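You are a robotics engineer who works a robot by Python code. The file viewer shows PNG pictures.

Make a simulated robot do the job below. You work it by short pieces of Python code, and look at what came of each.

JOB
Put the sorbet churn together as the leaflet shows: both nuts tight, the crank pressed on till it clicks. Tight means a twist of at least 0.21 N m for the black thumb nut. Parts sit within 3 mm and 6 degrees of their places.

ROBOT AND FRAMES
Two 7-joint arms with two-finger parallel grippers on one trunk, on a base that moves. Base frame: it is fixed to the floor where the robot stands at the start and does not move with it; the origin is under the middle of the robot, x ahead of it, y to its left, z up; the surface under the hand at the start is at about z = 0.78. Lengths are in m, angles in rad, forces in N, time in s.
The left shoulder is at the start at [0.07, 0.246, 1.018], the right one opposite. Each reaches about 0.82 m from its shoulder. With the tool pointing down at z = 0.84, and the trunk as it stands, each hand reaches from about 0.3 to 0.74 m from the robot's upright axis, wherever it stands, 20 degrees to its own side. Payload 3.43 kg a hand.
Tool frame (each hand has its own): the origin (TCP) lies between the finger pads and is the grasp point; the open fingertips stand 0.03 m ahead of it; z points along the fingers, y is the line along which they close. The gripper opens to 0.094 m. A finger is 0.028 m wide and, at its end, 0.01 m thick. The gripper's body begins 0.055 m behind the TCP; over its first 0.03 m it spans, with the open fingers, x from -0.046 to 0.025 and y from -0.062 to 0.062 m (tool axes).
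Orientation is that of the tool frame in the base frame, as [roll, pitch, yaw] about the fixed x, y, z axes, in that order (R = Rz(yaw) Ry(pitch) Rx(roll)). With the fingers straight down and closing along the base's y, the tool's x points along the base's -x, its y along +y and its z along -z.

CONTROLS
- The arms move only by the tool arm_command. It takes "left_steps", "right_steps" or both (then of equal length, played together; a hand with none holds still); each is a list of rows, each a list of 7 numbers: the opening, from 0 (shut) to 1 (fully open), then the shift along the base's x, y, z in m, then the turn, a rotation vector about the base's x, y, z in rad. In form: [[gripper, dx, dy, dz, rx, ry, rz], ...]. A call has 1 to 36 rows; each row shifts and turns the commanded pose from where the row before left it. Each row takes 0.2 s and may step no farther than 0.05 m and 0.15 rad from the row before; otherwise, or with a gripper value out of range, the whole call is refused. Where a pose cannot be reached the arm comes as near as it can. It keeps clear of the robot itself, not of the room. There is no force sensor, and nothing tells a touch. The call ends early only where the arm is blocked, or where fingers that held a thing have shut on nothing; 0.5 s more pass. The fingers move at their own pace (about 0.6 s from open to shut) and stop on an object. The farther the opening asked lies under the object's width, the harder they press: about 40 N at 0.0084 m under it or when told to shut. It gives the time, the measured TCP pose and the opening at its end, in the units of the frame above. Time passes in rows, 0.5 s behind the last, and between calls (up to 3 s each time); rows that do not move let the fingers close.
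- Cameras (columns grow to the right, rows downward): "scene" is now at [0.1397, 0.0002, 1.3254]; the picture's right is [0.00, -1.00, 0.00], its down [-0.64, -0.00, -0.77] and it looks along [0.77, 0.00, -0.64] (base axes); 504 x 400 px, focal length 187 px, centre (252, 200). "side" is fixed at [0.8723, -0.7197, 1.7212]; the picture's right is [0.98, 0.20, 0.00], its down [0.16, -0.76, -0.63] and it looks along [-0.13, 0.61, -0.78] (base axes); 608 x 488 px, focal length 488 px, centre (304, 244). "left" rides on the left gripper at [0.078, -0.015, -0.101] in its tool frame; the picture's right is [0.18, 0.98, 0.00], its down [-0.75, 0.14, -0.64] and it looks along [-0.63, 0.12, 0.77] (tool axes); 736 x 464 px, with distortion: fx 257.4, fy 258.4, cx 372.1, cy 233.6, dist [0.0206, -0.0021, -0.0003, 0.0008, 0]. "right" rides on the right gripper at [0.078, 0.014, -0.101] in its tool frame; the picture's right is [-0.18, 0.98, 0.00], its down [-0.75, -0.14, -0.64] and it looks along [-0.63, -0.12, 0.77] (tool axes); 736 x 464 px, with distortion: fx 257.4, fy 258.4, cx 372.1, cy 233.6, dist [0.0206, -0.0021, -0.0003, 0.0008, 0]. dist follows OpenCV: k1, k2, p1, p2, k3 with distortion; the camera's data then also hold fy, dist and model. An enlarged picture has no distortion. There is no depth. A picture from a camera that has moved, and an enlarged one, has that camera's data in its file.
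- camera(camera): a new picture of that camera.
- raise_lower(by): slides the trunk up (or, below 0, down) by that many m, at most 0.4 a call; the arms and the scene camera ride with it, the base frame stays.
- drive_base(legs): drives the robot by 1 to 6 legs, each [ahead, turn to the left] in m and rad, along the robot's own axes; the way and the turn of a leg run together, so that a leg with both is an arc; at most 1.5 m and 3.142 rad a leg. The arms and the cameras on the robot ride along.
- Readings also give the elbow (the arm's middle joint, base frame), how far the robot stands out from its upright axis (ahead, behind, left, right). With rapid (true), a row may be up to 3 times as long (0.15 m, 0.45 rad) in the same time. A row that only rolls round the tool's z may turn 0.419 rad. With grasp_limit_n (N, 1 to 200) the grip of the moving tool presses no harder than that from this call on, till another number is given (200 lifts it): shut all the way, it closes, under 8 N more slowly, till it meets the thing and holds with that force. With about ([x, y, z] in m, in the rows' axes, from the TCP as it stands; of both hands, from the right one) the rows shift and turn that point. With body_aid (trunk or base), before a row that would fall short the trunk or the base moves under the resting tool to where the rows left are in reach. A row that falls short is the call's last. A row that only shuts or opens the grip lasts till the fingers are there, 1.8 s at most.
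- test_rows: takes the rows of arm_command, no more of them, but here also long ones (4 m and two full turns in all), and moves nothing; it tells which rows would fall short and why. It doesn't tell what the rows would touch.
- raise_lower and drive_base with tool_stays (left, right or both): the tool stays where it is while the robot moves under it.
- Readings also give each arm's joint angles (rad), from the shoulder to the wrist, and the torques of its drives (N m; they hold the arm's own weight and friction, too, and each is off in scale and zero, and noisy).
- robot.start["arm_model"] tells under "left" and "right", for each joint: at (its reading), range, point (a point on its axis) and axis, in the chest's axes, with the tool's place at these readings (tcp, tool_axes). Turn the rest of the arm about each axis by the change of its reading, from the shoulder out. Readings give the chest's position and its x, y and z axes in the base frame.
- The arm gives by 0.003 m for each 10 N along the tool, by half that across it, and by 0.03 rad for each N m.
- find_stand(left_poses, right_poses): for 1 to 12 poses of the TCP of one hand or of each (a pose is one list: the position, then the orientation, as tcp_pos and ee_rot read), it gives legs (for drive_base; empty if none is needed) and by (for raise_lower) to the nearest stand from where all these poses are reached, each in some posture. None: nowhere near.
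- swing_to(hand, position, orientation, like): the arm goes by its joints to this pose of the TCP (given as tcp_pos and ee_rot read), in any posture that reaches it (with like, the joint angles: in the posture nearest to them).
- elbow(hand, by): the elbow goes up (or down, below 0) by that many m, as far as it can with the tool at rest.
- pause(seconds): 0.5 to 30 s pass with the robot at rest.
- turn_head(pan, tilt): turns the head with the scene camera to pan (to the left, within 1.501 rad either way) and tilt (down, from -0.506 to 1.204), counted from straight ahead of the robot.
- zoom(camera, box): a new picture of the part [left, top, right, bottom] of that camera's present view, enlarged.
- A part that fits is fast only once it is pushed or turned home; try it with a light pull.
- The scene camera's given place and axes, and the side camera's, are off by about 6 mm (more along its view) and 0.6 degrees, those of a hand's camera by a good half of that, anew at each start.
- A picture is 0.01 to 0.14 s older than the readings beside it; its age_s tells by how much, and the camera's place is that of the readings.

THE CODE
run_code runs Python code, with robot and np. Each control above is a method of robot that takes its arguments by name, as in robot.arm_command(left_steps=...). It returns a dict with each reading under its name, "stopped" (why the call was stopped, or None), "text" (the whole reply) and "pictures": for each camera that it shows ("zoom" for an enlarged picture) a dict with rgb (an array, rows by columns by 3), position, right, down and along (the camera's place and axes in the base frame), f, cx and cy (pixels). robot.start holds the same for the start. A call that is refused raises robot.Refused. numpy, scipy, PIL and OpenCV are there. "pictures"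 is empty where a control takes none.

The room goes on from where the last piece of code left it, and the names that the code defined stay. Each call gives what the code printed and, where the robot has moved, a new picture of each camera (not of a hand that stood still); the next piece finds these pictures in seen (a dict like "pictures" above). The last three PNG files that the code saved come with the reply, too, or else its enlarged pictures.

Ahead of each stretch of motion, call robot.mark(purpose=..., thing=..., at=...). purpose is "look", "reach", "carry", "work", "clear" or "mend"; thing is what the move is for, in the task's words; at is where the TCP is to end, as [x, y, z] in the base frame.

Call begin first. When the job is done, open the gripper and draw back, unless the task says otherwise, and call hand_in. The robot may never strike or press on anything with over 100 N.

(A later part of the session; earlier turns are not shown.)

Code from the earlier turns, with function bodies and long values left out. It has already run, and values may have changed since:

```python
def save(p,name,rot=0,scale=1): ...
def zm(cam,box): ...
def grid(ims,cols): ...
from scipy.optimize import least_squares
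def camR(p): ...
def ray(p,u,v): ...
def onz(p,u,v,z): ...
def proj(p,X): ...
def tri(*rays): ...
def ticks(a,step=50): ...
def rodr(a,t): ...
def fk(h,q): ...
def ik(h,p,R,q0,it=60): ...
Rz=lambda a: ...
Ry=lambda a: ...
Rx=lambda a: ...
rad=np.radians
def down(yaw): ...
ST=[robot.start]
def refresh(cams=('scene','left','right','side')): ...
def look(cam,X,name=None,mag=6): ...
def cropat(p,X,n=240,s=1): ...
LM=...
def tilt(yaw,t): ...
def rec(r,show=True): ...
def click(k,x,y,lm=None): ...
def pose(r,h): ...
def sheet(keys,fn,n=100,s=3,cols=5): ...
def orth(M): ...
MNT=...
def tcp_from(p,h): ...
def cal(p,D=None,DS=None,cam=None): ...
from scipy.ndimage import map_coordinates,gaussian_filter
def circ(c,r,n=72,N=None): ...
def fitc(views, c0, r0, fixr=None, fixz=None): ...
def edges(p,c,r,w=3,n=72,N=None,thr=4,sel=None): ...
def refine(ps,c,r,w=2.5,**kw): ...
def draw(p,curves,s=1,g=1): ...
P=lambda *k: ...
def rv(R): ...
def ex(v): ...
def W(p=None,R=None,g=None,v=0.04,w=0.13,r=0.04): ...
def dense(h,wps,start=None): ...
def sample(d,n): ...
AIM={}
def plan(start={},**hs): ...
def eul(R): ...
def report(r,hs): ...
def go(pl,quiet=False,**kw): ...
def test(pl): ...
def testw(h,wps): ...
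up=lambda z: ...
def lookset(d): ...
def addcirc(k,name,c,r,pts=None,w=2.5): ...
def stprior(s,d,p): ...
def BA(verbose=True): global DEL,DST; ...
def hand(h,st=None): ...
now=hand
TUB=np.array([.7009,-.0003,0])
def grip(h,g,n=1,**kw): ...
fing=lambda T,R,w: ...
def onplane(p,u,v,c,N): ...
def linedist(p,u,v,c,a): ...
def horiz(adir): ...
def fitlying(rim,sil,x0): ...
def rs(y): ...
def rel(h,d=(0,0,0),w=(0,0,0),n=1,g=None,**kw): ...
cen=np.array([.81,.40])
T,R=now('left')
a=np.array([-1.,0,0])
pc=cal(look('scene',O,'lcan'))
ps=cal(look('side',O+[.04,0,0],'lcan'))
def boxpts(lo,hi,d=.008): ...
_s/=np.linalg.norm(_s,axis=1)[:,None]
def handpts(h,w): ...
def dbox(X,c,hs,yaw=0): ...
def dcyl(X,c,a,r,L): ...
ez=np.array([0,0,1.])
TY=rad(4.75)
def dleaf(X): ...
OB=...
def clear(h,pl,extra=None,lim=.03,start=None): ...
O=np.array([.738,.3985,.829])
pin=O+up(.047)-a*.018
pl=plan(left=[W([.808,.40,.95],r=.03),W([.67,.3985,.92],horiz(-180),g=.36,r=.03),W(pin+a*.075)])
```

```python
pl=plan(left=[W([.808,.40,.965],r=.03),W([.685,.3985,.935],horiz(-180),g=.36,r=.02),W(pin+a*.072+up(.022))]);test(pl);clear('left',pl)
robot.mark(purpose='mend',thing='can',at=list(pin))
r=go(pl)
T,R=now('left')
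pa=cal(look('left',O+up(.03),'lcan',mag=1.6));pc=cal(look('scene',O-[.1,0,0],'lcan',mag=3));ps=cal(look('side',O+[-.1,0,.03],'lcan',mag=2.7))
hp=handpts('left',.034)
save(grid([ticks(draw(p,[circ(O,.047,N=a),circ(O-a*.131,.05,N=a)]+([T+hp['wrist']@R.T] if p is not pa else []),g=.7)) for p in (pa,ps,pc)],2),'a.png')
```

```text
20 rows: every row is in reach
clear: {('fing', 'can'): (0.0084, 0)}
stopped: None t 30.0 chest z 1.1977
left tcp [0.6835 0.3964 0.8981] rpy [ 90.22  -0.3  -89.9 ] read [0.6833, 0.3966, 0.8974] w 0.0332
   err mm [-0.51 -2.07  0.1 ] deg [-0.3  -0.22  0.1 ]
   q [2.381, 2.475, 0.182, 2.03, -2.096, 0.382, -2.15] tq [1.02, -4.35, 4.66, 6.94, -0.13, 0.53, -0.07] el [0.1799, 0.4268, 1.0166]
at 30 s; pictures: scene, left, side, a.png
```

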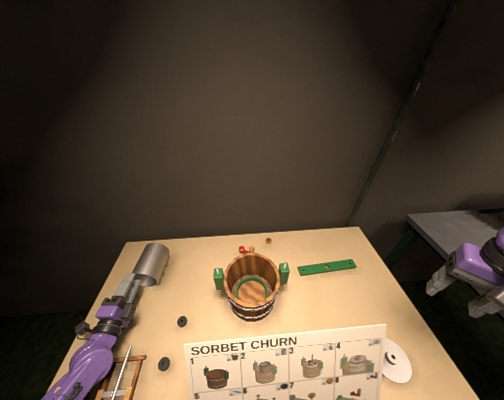

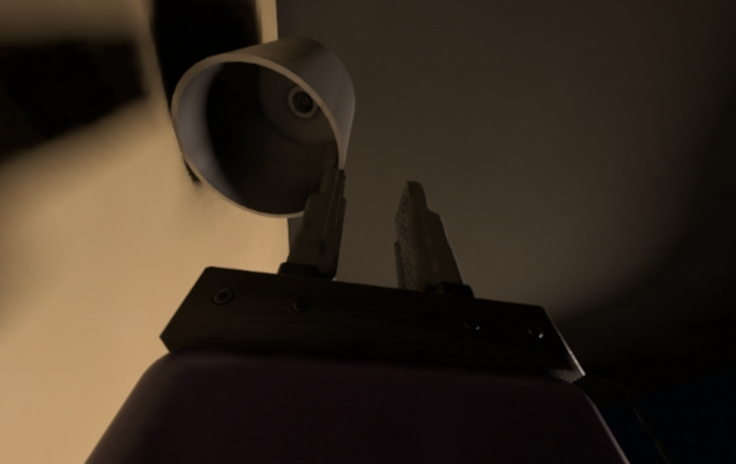

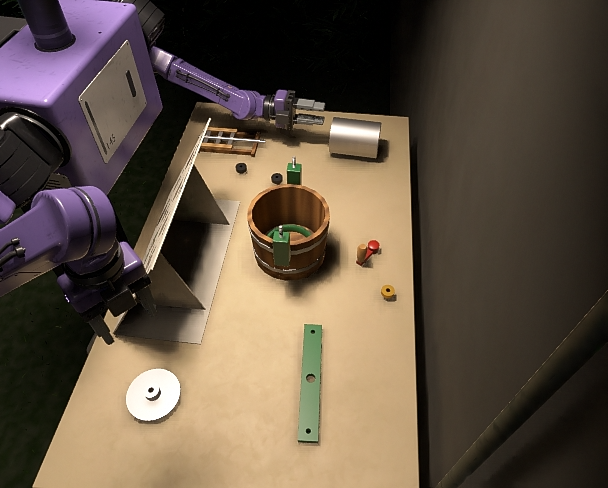

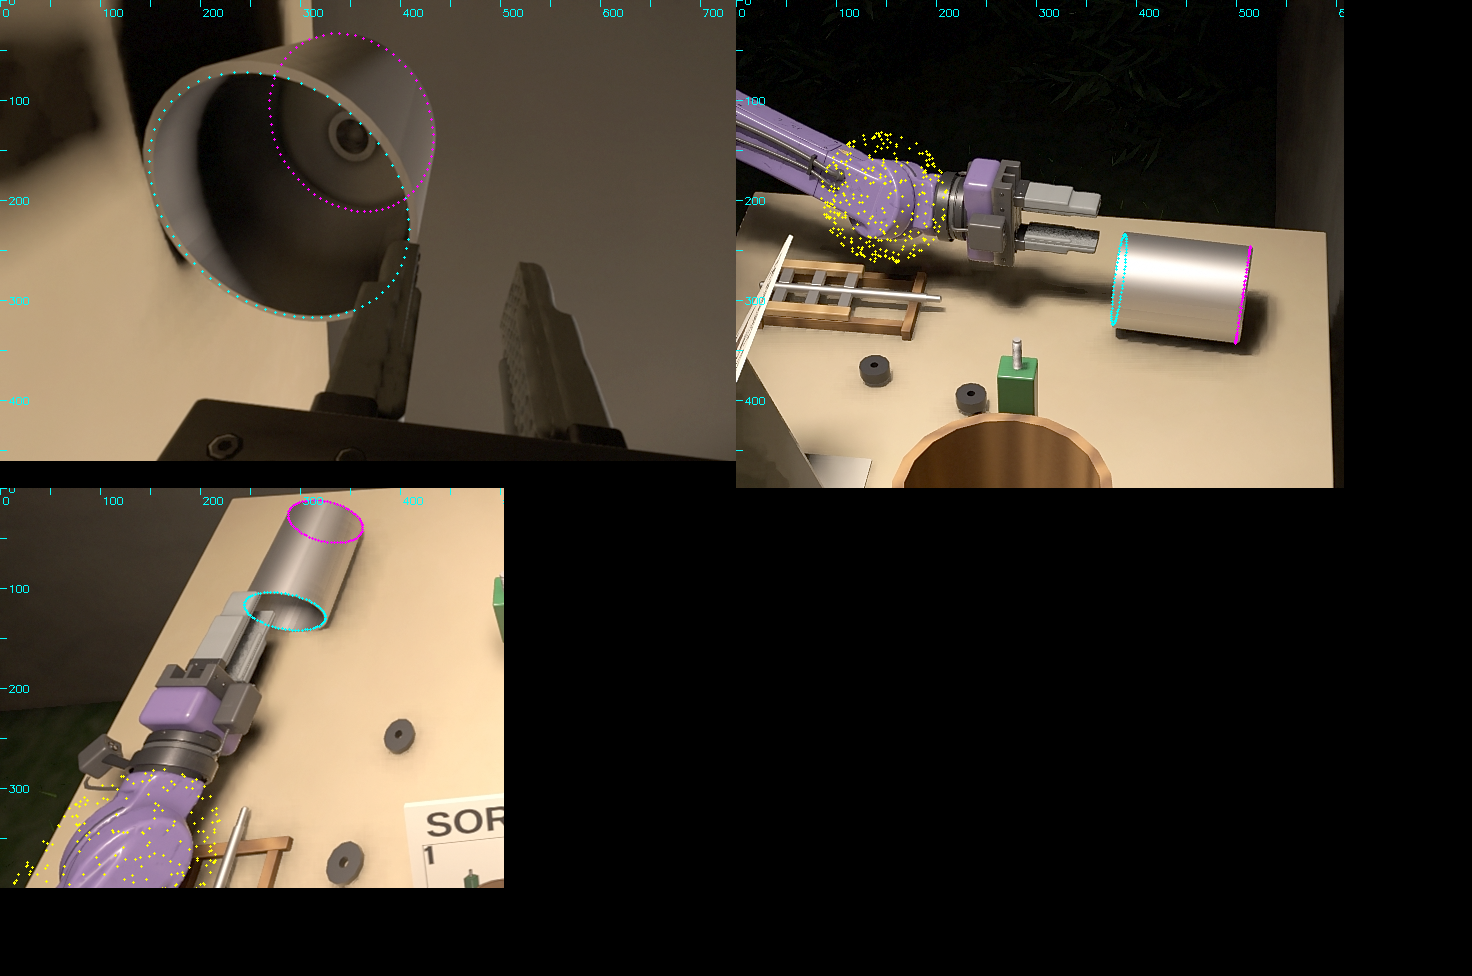

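```python
testw('left',[W(pin+a*.05),W(pin),W([.78,.38,.91],down(-90)),W([.76,.3,1.15],down(-110)),W([.745,-.016,1.15]),W([.745,-.016,.91])])
pl=plan(left=[W(pin+a*.058,horiz(-180),r=.01,v=.025),W(pin,v=.025)]);test(pl)
robot.mark(purpose='mend',thing='can',at=list(pin))
r=go(pl)
s0=look('side',O+[.03,0,.03],'p0');h0=look('left',O+up(.03),'p0',mag=1.6)
r=grip('left',0,2)
s1=look('side',O+[.03,0,.03],'p0');h1=look('left',O+up(.03),'p0',mag=1.6)
save(grid([draw(p,[],g=.6) for p in (s0,s1,h0,h1)],2),'a.png')
```

```text
left hand would fall short: row 3, 4 (row 3: joint 1, 7 at its end (1 is at the shoulder); short by 0.035 m and 1.152 rad; another posture of the arm reaches the last pose; with body_aid the robot looks for a place from which the rows are in reach)
6 rows: every row is in reach
stopped: None t 31.6 chest z 1.1972
left tcp [0.756  0.3997 0.8759] rpy [ 90.16  -0.3  -89.99] read [0.7567, 0.3997, 0.8759] w 0.0332
   err mm [-0.01  1.2  -0.06] deg [-0.3  -0.16  0.01]
   q [2.726, 2.346, -0.08, 1.787, -1.906, 0.445, -2.283] tq [4.95, -5.98, 4.88, 6.07, -0.2, 0.45, -0.01] el [0.2567, 0.4494, 1.0006]
stopped: None t 32.4 chest z 1.1973
left tcp [0.7566 0.3995 0.8765] rpy [ 90.15   0.35 -89.98] read [0.7565, 0.3996, 0.8765] w 0.007
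   err mm [0.59 0.97 0.54] deg [ 0.35 -0.15  0.02]
   q [2.726, 2.347, -0.077, 1.789, -1.906, 0.442, -2.293] tq [3.8, -5.54, 4.21, 5.07, -0.14, 0.09, -0.07] el [0.2582, 0.4466, 0.9994]
at 32 s; pictures: scene, left, side, a.png
```

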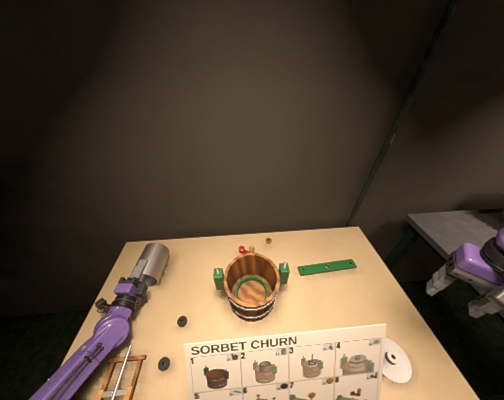

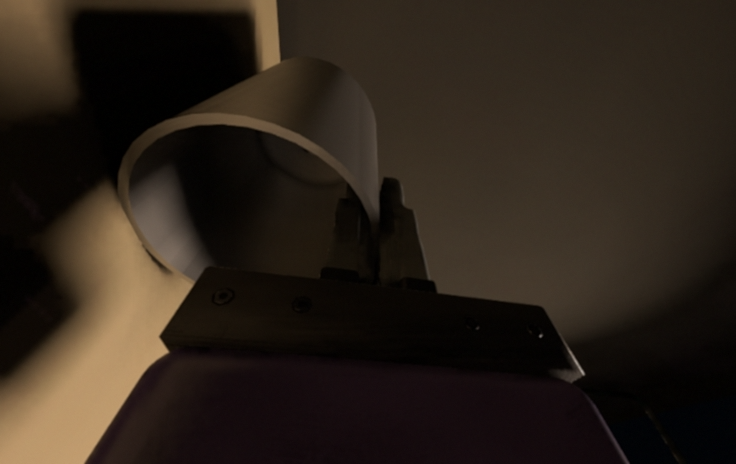

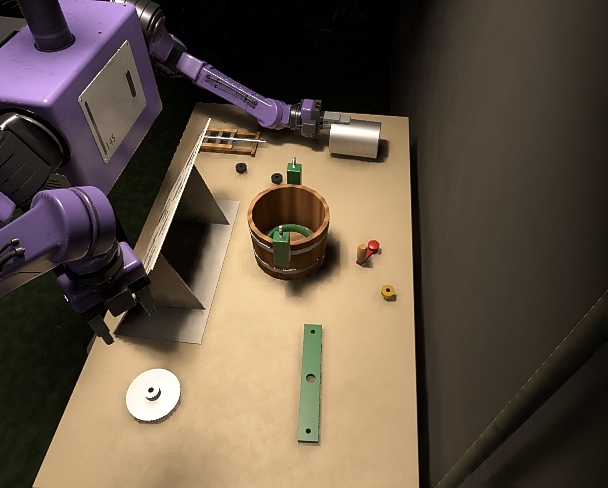

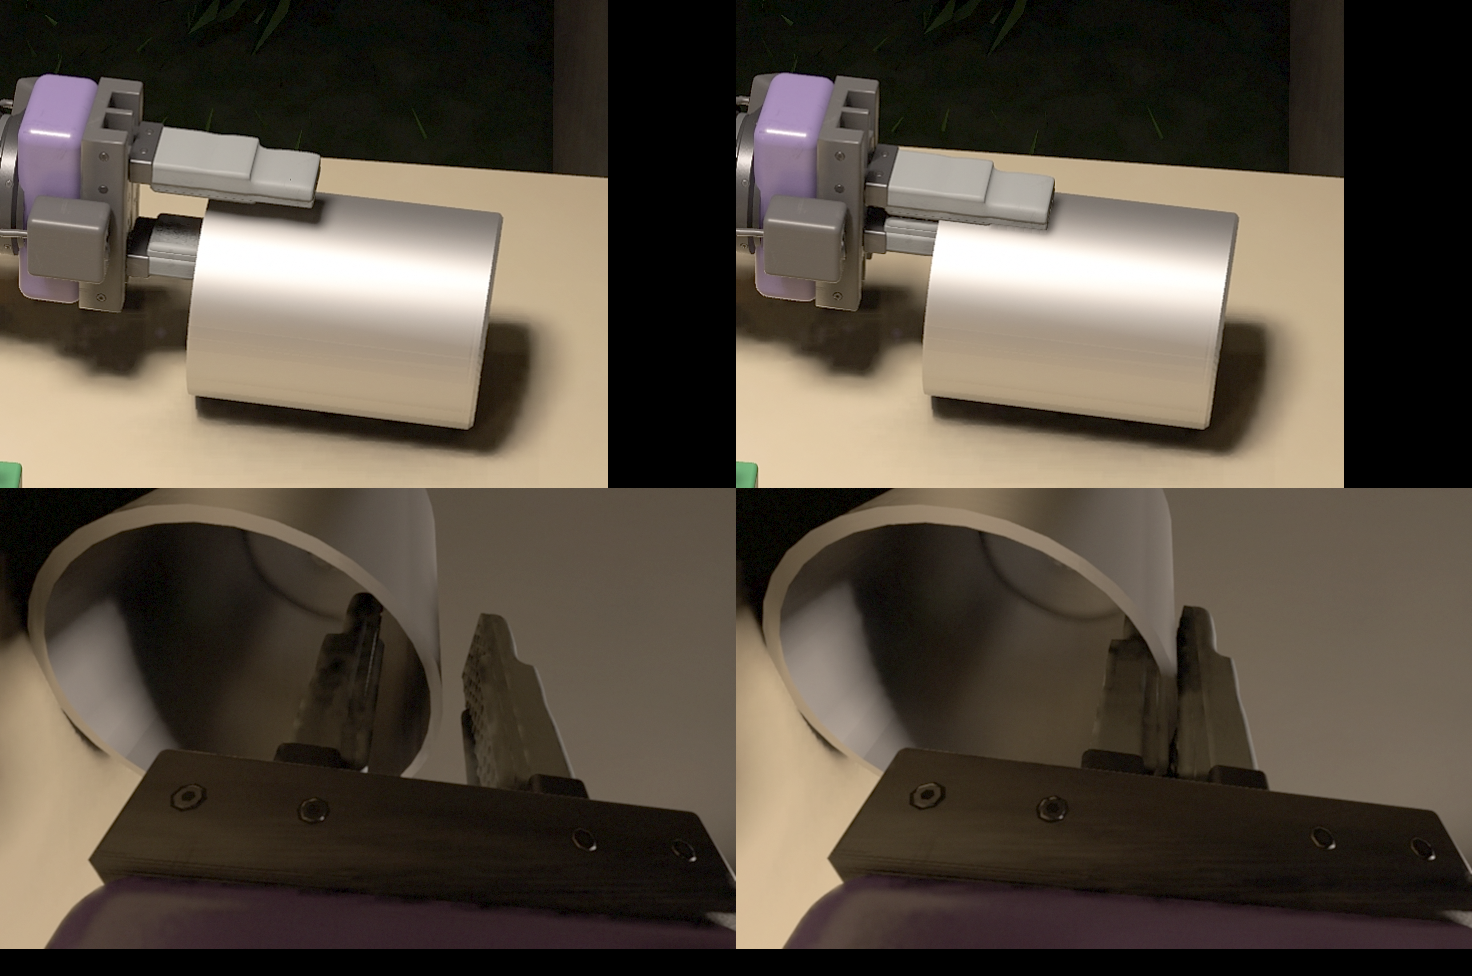

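```python
q=np.array(ST[-1]['left_joint angles']); _,_,PP,AA=fk('left',q); print('ax5',AA[4],'ax6',AA[5])
T,R=now('left'); R=horiz(-180); ctool=R.T@(O-T); print(ctool)
CANPTS=np.vstack([circ(ctool+[0,0,z],.05,36) for z in (0,.045,.09,.133)])
def uppath(Rs,xy1,gap=.005):
    ws=[];Rp=R;seq=[]
    for R2 in Rs:
        v=rv(R2@Rp.T);n=max(1,int(np.ceil(np.linalg.norm(v)/.11)))
        seq+=[ex(v*(i+1)/n)@Rp for i in range(n)];Rp=R2
    for i,Ri in enumerate(seq):
        s=(i+1)/len(seq); ws.append(W(np.r_[T[:2]+(np.array(xy1)-T[:2])*s,.779+gap-(CANPTS@Ri.T)[:,2].min()],Ri,r=.002,w=.11,v=.03))
    return ws
for name,Rs in dict(a=[ex(-.7*AA[5])@R,down(-90)],b=[ex(-1.0*AA[5])@R,down(-90)],c=[ex(-1.0*AA[5])@R,down(-110)],d=[down(-120)],e=[down(-20)],f=[down(30)]).items():
    print(name,eul(Rs[0]),end=' '); ws=uppath(Rs,[.78,.38]); testw('left',ws+[W([.76,.3,1.16]),W([.74,0,1.16]),W([.74,0,.91])])
```

```text
ax5 [-0.9302  0.2071  0.3031] ax6 [-0.4989 -0.6554  0.567 ]
[-0.001  -0.0475 -0.0186]
a [  59.82   13.53 -117.05] every row is in reach
b [  45.27   14.42 -130.38] every row is in reach
c [  45.27   14.42 -130.38] every row is in reach
d [   0.    0. -120.] every row is in reach
e [  0.   0. -20.] left hand would fall short: row 5, 6, 7, 8, 9, 10, 11, 12, 13, 14, 15, 16, 17, 18, 19, 20 (row 5: joint 1, 7 at its end (1 is at the shoulder); short by 0.003 m and 0.052 rad; another posture of the arm reaches the last pose; with body_aid the robot looks for a place from which the rows are in reach)
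f [ 0.  0. 30.] left hand would fall short: row 7, 8, 9, 10, 11, 12, 13, 14, 15, 16, 17, 18, 19, 20, 21, 22, 23, 24, 25 (row 7: joint 1, 7 at its end (1 is at the shoulder); short by 0.006 m and 0.14 rad; another posture of the arm reaches the last pose; with body_aid the robot looks for a place from which the rows are in reach)
at 32 s; pictures: scene, side
```

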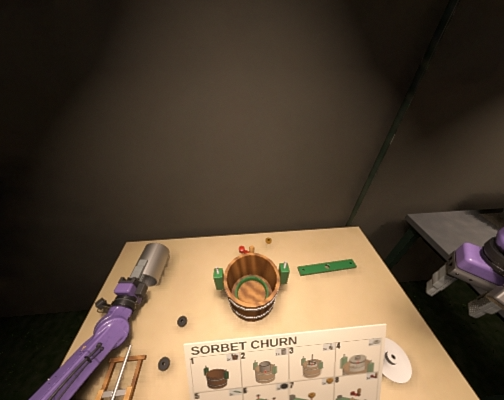

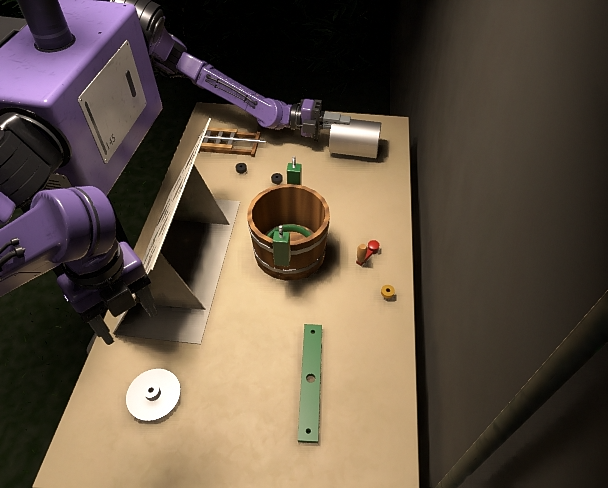

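```python
ws=uppath([ex(-.8*AA[5])@R,down(-115)],[.78,.37])
pl=plan(left=ws);test(pl);OB.pop('can');clear('left',pl,extra=CANPTS)
robot.mark(purpose='mend',thing='can',at=list(ws[-1]['p']))
r=go(plan(left=ws[:2]))
h2=look('left',now('left')[0]+now('left')[1]@(ctool+[0,.03,0]),'p0',mag=1.6);s2=look('side',O+[.03,0,.03],'p0')
save(grid([draw(p,[],g=.6) for p in (s1,s2,h1,h2)],2),'a.png')
```

```text
19 rows: every row is in reach
clear: {('wrist', 'dasher'): (0.0237, 0), ('held', 'table'): (0.0001, 0)}
stopped: None t 33.5 chest z 1.1979
left tcp [0.7587 0.3959 0.8952] rpy [ 81.59   4.7  -96.69] read [0.7576, 0.3967, 0.8947] w 0.0071
   err mm [-0.53 -0.33 -0.7 ] deg [-0.49  0.63  0.23]
   q [2.66, 2.204, 0.002, 1.888, -1.459, 0.241, -2.585] tq [7.22, -6.66, 7.03, 7.22, -0.42, 0.9, -0.05] el [0.259, 0.4803, 1.035]
at 34 s; pictures: scene, left, side, a.png
```

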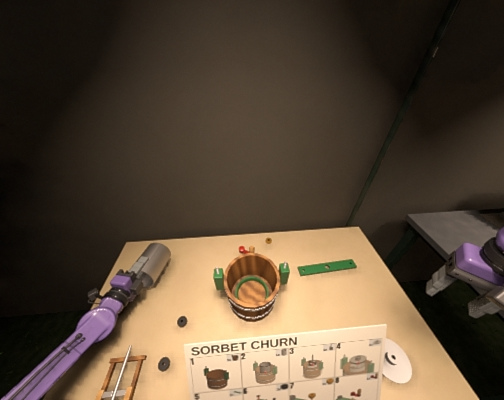

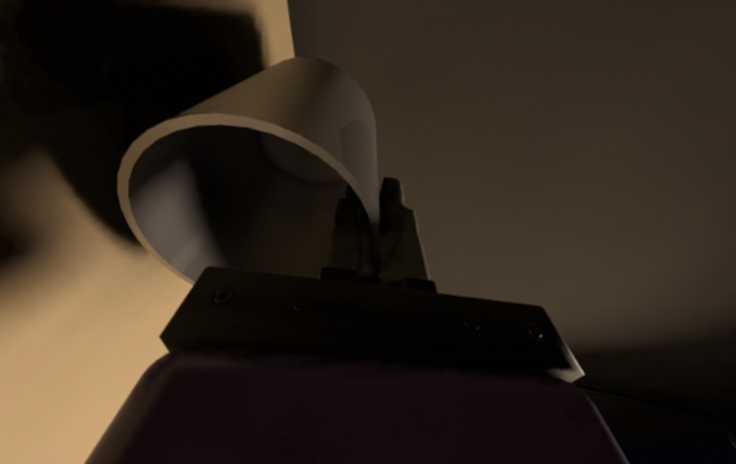

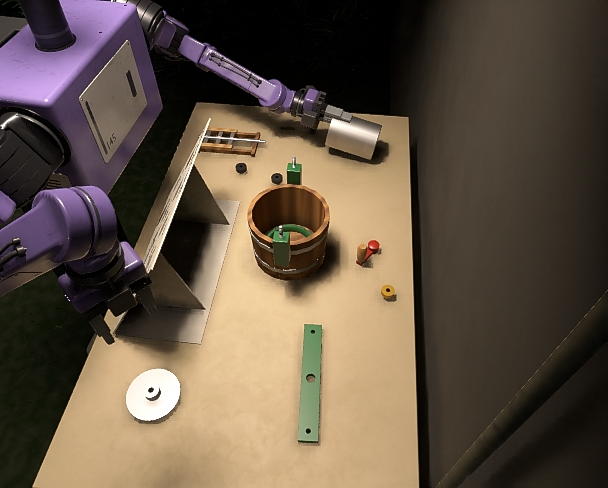

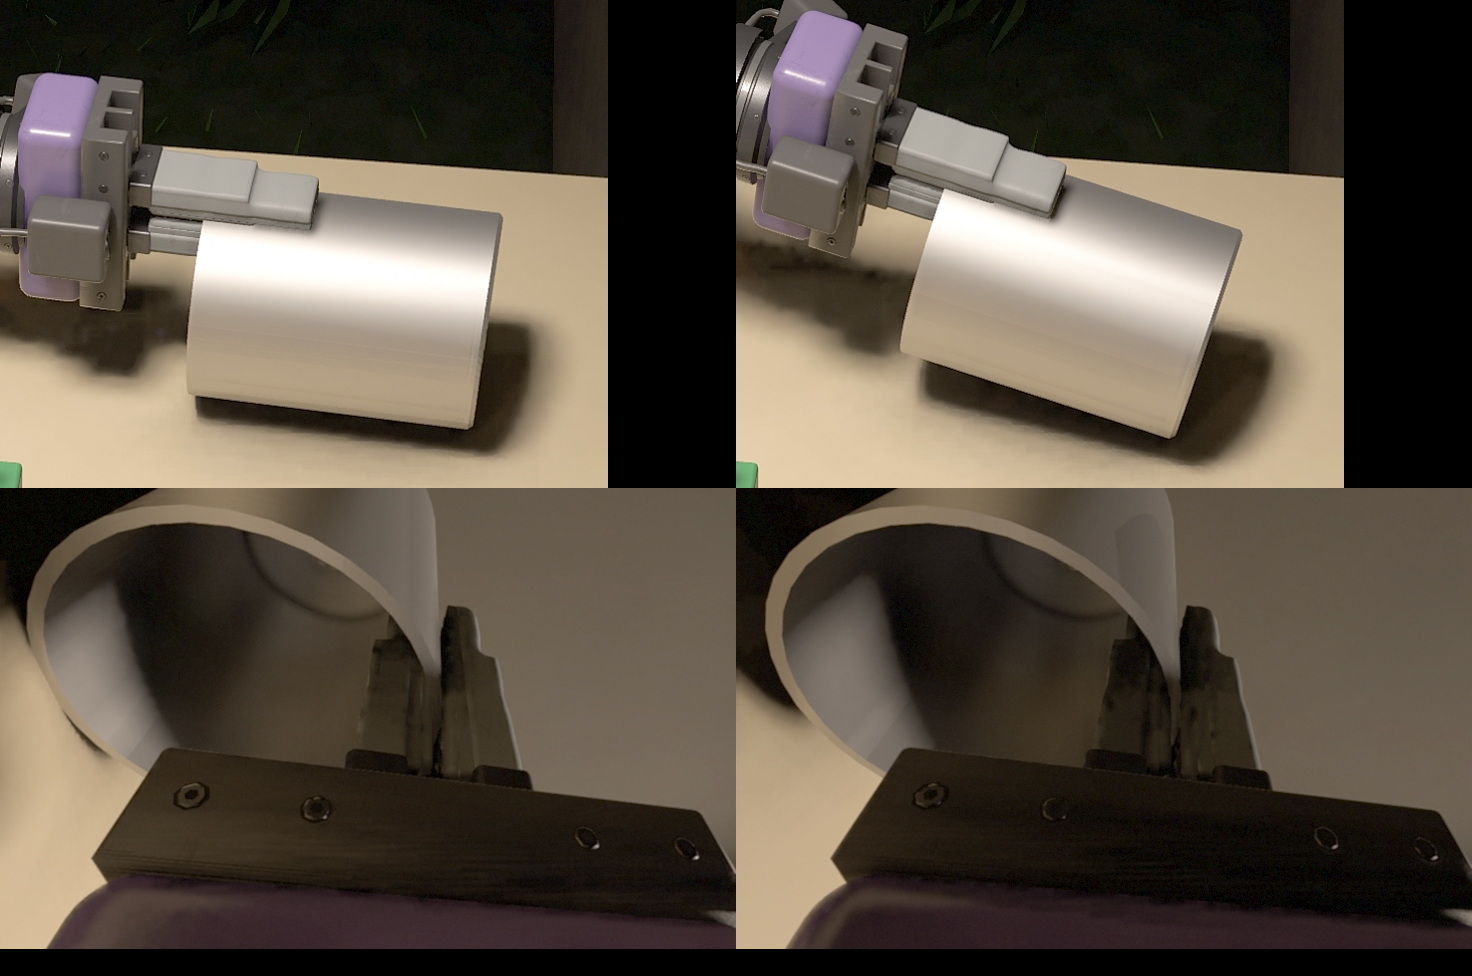

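```python
q=np.array(ST[-1]['left_joint angles']); _,_,PP,AA=fk('left',q); print('ax5',AA[4],'ax6',AA[5])
T,R=now('left')
for name,Rs in dict(a=[ex(-.5*AA[5])@R,down(-115)],b=[ex(-.7*AA[5])@R,down(-115)],d=[down(-120)]).items():
    print(name,eul(Rs[0]),end=' '); ws=uppath(Rs,[.78,.37]); testw('left',ws+[W([.76,.3,1.16]),W([.74,0,1.16]),W([.74,0,.91])]); test(plan(left=ws))
```

```text
ax5 [-0.9283  0.2504  0.275 ] ax6 [-0.4425 -0.4769  0.7595]
a [  64.48   12.27 -121.19] every row is in reach
17 rows: every row is in reach
b [  56.89   13.11 -131.57] left hand would fall short: row 18, 19, 20 (row 18: the arm would meet the robot's body; short by 0.096 m and 0.0 rad; another posture of the arm reaches the last pose; with body_aid the robot looks for a place from which the rows are in reach)
18 rows: every row is in reach
d [   0.    0. -120.] every row is in reach
15 rows: every row is in reach
at 34 s; pictures: scene, side
```

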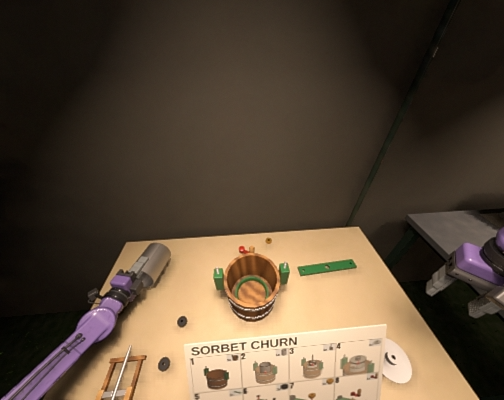

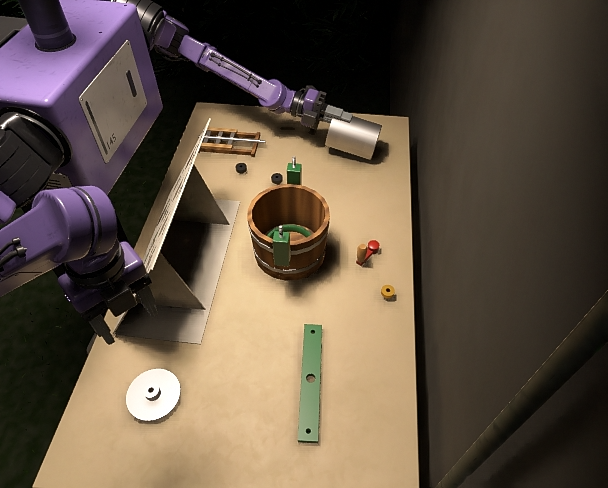

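```python
ws=uppath([ex(-.5*AA[5])@R,down(-115)],[.78,.37],gap=.007)
robot.mark(purpose='mend',thing='can',at=list(ws[-1]['p']))
r=go(plan(left=ws))
T,R=now('left')
h3=look('left',T+R@(ctool+[0,.03,0]),'p0',mag=1.6);s3=look('side',T+R@ctool-up(.04),'p0')
save(grid([draw(p,[],g=.6) for p in (s2,s3,h2,h3)],2),'a.png')
```

```text
stopped: None t 37.9 chest z 1.1973
left tcp [0.7805 0.3689 0.9011] rpy [   0.51   -0.07 -115.27] read [0.7799, 0.369, 0.9005] w 0.0071
   err mm [ 0.47 -1.07  0.71] deg [-0.27 -0.43 -0.27]
   q [2.115, 0.764, 0.412, 1.522, -0.745, -1.04, -1.4] tq [15.53, -3.39, 5.62, -4.4, -0.06, -0.22, -0.08] el [0.5173, 0.4391, 1.287]
at 38 s; pictures: scene, left, side, a.png
```

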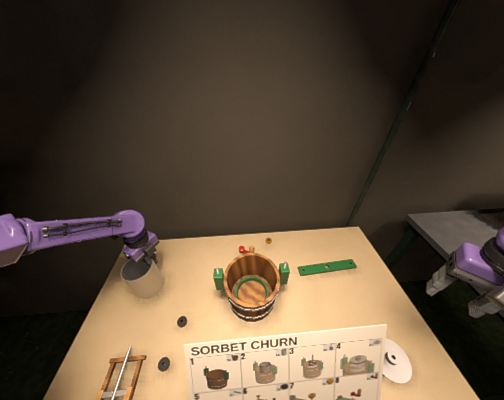

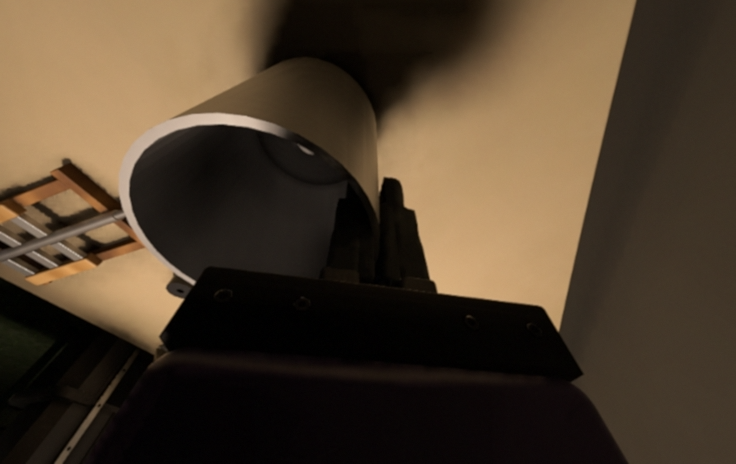

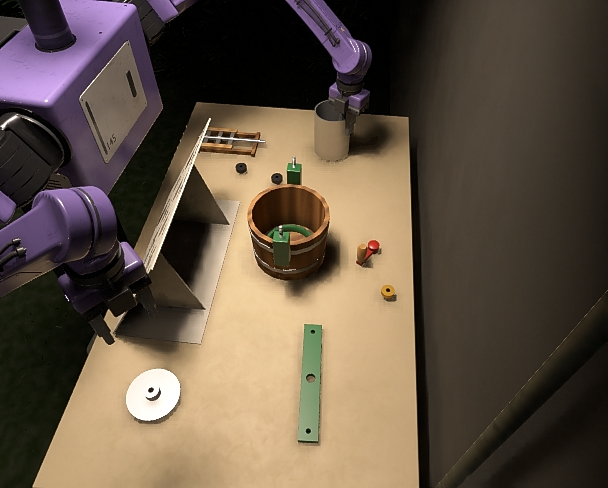

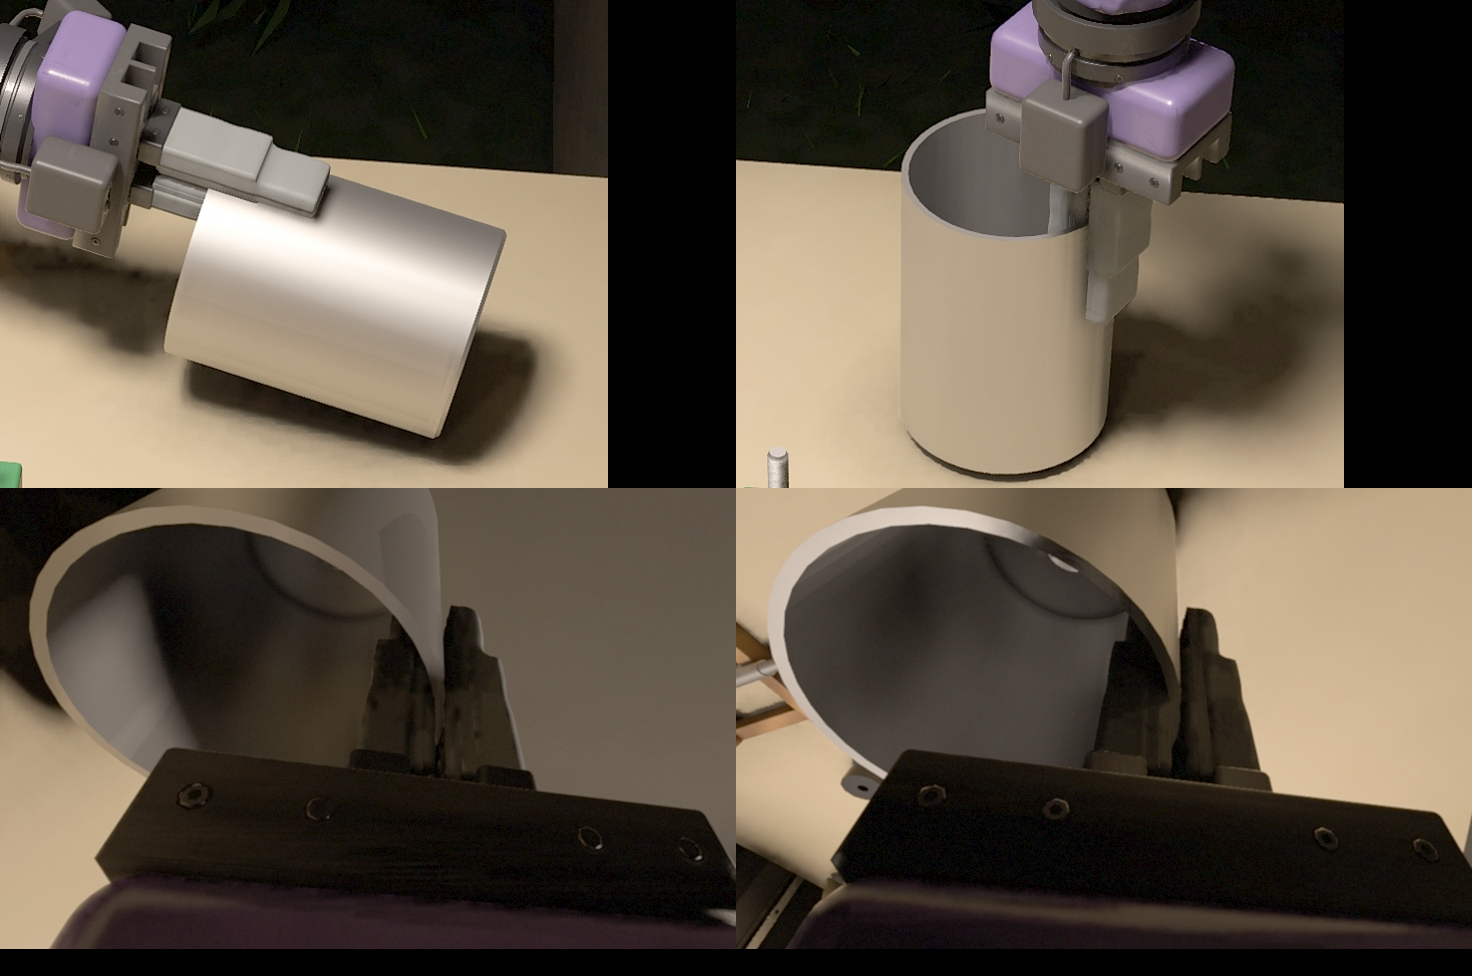

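```python
T,R=now('left'); Rt=down(-112)
Tin=TUB+up(.7945+.133)-Rt@ctool; print(Tin)
tubOB=OB.pop('tub')
clear('left',plan(start=dict(left=(Tin+up(.1),Rt)),left=[W(Tin,Rt,g=.2)]),start=(Tin+up(.1),Rt)); OB['tub']=tubOB
pl=plan(left=[W(T+up(.04),r=.03,v=.03),W(T+[-.005,-.06,.25],Rt,r=.09,v=.033),W(np.r_[Tin[:2],1.15],r=.035,v=.033),W(Tin+up(.135),v=.03)])
test(pl);clear('left',pl,extra=CANPTS)
robot.mark(purpose='carry',thing='can',at=list(Tin))
r=go(pl)
T,R=now('left'); cc=T+R@ctool
pa=look('left',T+R@(ctool+[0,.03,0]),'can',mag=1.6);pb=look('side',cc-up(.07),'can',mag=5);pc=look('scene',cc-up(.07),'can',mag=5)
save(grid([draw(cal(p),[circ(cc,.047),circ(cc-up(.131),.05)],g=.7) for p in (pa,pb,pc)],2),'a.png')
```

```text
[ 0.7453 -0.0172  0.9089]
clear: {('body', 'posts'): (0.0296, 4)}
22 rows: every row is in reach
clear: {('held', 'table'): (0.0111, 0), ('held', 'tub'): (0.0115, 21)}
stopped: None t 42.9 chest z 1.1978
left tcp [ 0.7458 -0.0156  1.0431] rpy [  -0.01   -0.02 -111.89] read [0.7457, -0.0154, 1.0428] w 0.007
   err mm [ 0.42  1.64 -0.84] deg [-0.02  0.01  0.11]
   q [2.335, -0.079, 0.698, 1.459, -0.176, -1.22, -0.764] tq [15.75, 3.15, 3.91, -7.53, 0.04, -0.18, -0.08] el [0.5332, 0.2049, 1.3776]
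at 43 s; pictures: scene, left, side, a.png
```

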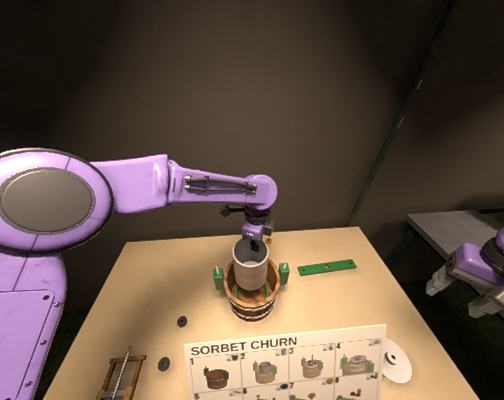

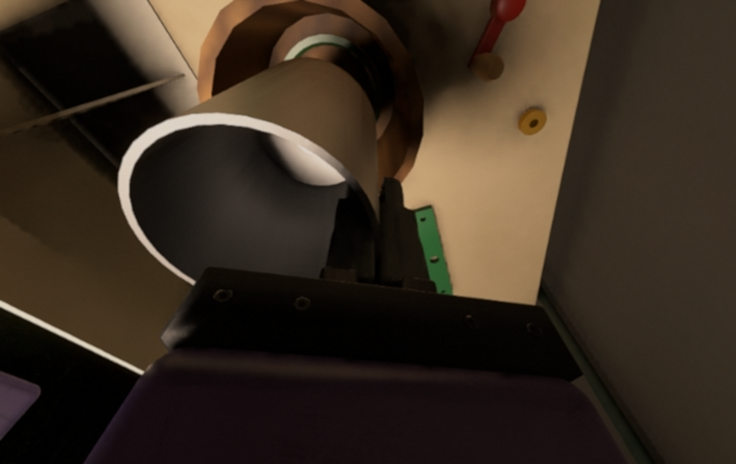

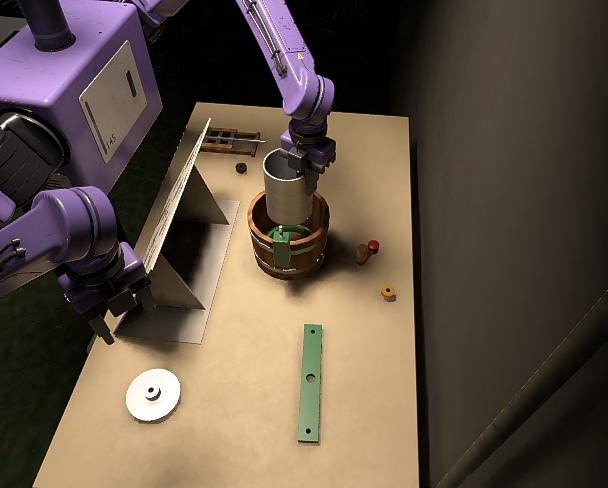

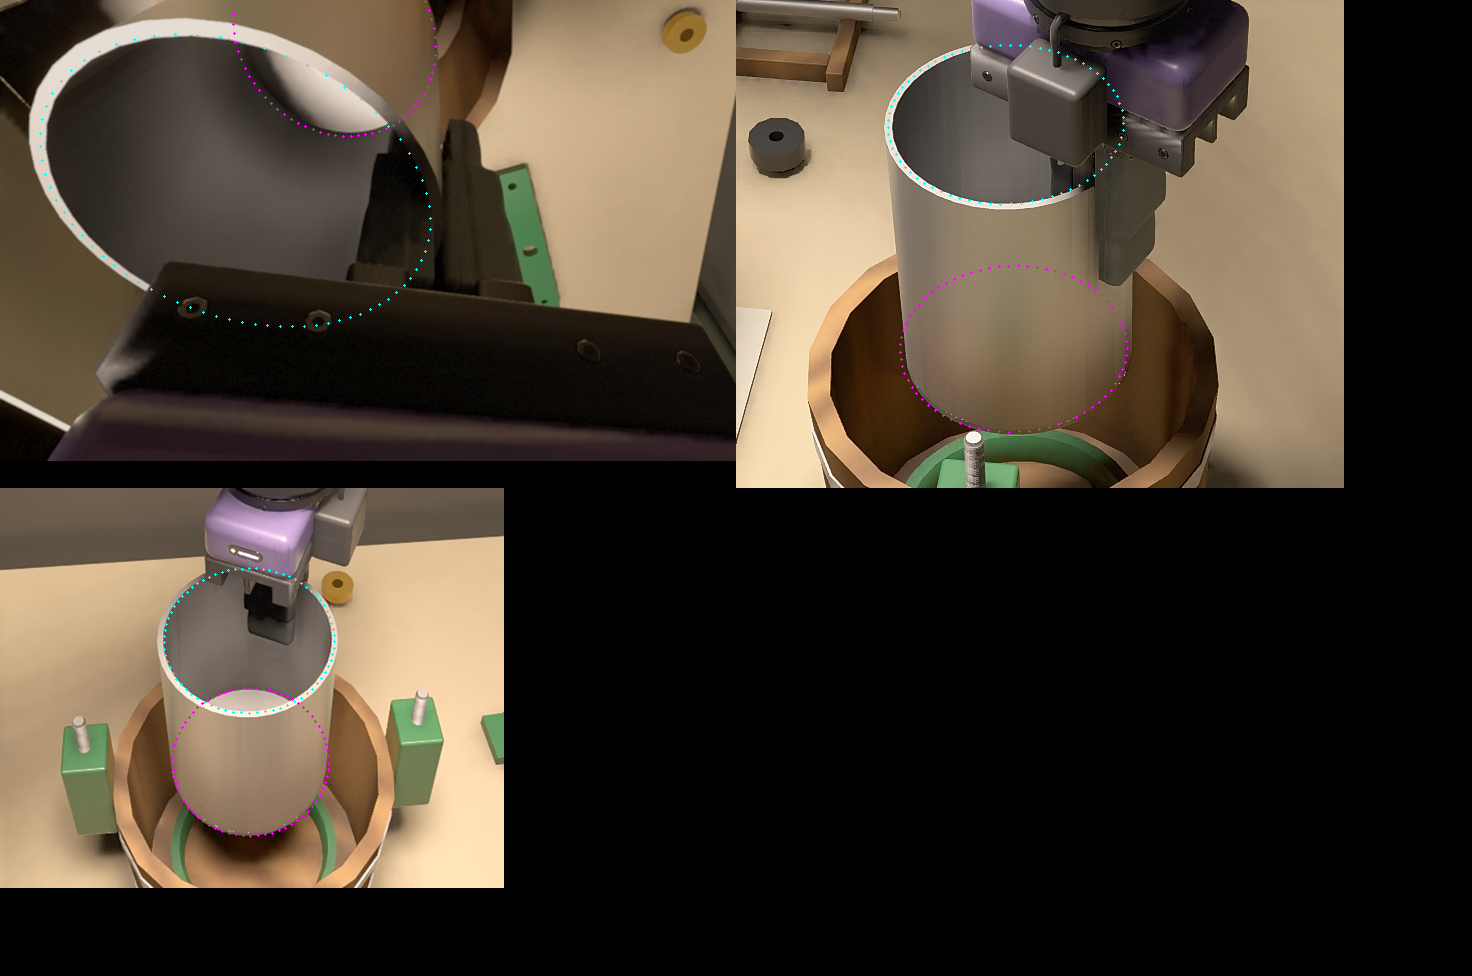

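```python
def scan(p,a,b,w,thr=3):
    im=p.get('_im')
    if im is None: im=p['_im']=gaussian_filter(p['rgb'].astype(float),(0.7,0.7,0))
    H,W_=im.shape[:2]
    if not(w+2<a[0]<W_-w-2 and w+2<a[1]<H-w-2): return None
    s=np.arange(-w,w+.01,.25);q=a+s[:,None]*b; pr=np.stack([map_coordinates(im[...,k],[q[:,1]-.5,q[:,0]-.5],order=1) for k in range(3)],1)
    g=gaussian_filter(np.linalg.norm(np.gradient(pr,axis=0),axis=1)*4,1.5); j=g.argmax()
    return q[j] if g[j]>thr and 0<j<len(s)-1 else None
def silpts(p,c,a,r,ts):
    o=np.array(p['position'])-c; o=o-(o@a)*a; D=np.linalg.norm(o); e1=o/D; e2=np.cross(a,e1); k=r/D
    return [np.array([c+t*a+r*(k*e1+s*np.sqrt(1-k*k)*e2) for t in ts]) for s in(1,-1)]
def siledges(p,c,a,r,ts,w=4):
    out=[]
    for X in silpts(p,c,a,r,ts):
        uv=proj(p,X); t=proj(p,X+a*1e-3)-uv; t/=np.linalg.norm(t,axis=1)[:,None]
        for u,tt in zip(uv,t):
            e=scan(p,u,np.array([tt[1],-tt[0]]),w)
            if e is not None: out.append(e)
    return out
def fitaxis(views,c,a,r,w=4,freer=True):
    # near-vertical axis; c at fixed z
    for it in range(2):
        E=[(p,siledges(p,c,a,r,ts,w*(ww if it==0 else ww*.6))) for p,ts,ww in views]
        def res(x):
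            aa=np.r_[x[2:4],1];aa/=np.linalg.norm(aa);cc=np.r_[x[:2],c[2]]
            return np.array([abs(linedist(p,u,v,cc,aa))-x[4] for p,pts in E for u,v in pts]+[(x[4]-r)*(0.1 if freer else 100)])*1e3
        s=least_squares(res,np.r_[c[:2],a[:2]/a[2],r],x_scale=[1e-3,1e-3,1e-2,1e-2,1e-3],loss='soft_l1',f_scale=.15)
        c=np.r_[s.x[:2],c[2]];a=np.r_[s.x[2:4],1];a/=np.linalg.norm(a);r=s.x[4]
    return c,a,r,float(np.median(np.abs(s.fun))),[len(e[1]) for e in E]
res=fitaxis([(cal(pb),np.linspace(.005,.125,25),1.3),(cal(pc),np.linspace(.005,.125,25),1)],cc-up(.133),ez,.05); print(res)
top=refine([cal(pb),cal(pc)],cc,.047,w=3); print(top, res[0]+res[1]*.133)
```

```text
(array([0.7031, 0.0025, 0.9287]), array([-0.0035, -0.0019,  1.    ]), np.float64(0.049957588799385735), 0.06919226101863296, [35, 48])
(array([0.7025, 0.0023, 1.0609]), np.float64(0.046748828631441405), 0.11622182951280535) [0.7026 0.0022 1.0617]
at 43 s; pictures: none, as the robot has not moved
```

```python
T,R=now('left'); Tg=T+[-.0020,-.0027,-.1332]
robot.mark(purpose='carry',thing='can',at=list(Tg))
r=go(plan(left=[W(Tg+up(.025),v=.03,r=.01),W(Tg,v=.009)]))
cc=TUB+up(.9275)
pb=look('side',cc,'can');pc=look('scene',cc,'can');T,R=now('left');pa=look('left',T+R@(ctool+[0,.03,0]),'can',mag=1.6)
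print(refine([cal(pb),cal(pc)],cc,.047,w=3))
save(grid([draw(cal(p),[circ(cc,.047)],g=.7) for p in (pa,pb,pc)],2),'a.png')
```

```text
stopped: None t 44.7 chest z 1.197
left tcp [ 0.7443 -0.0186  0.911 ] rpy [  -0.14   -0.09 -111.91] read [0.7439, -0.0172, 0.9107] w 0.0071
   err mm [ 0.51 -0.36  1.13] deg [-0.01  0.15 -0.02]
   q [2.082, -0.18, 0.59, 1.414, -0.351, -0.948, -0.798] tq [15.7, 2.22, 3.76, -5.44, 0.06, -0.15, -0.07] el [0.5692, 0.1756, 1.3155]
(array([ 0.7004, -0.0011,  0.9296]), np.float64(0.04675250985818532), 0.07398153833218166)
at 45 s; pictures: scene, left, side, a.png
```

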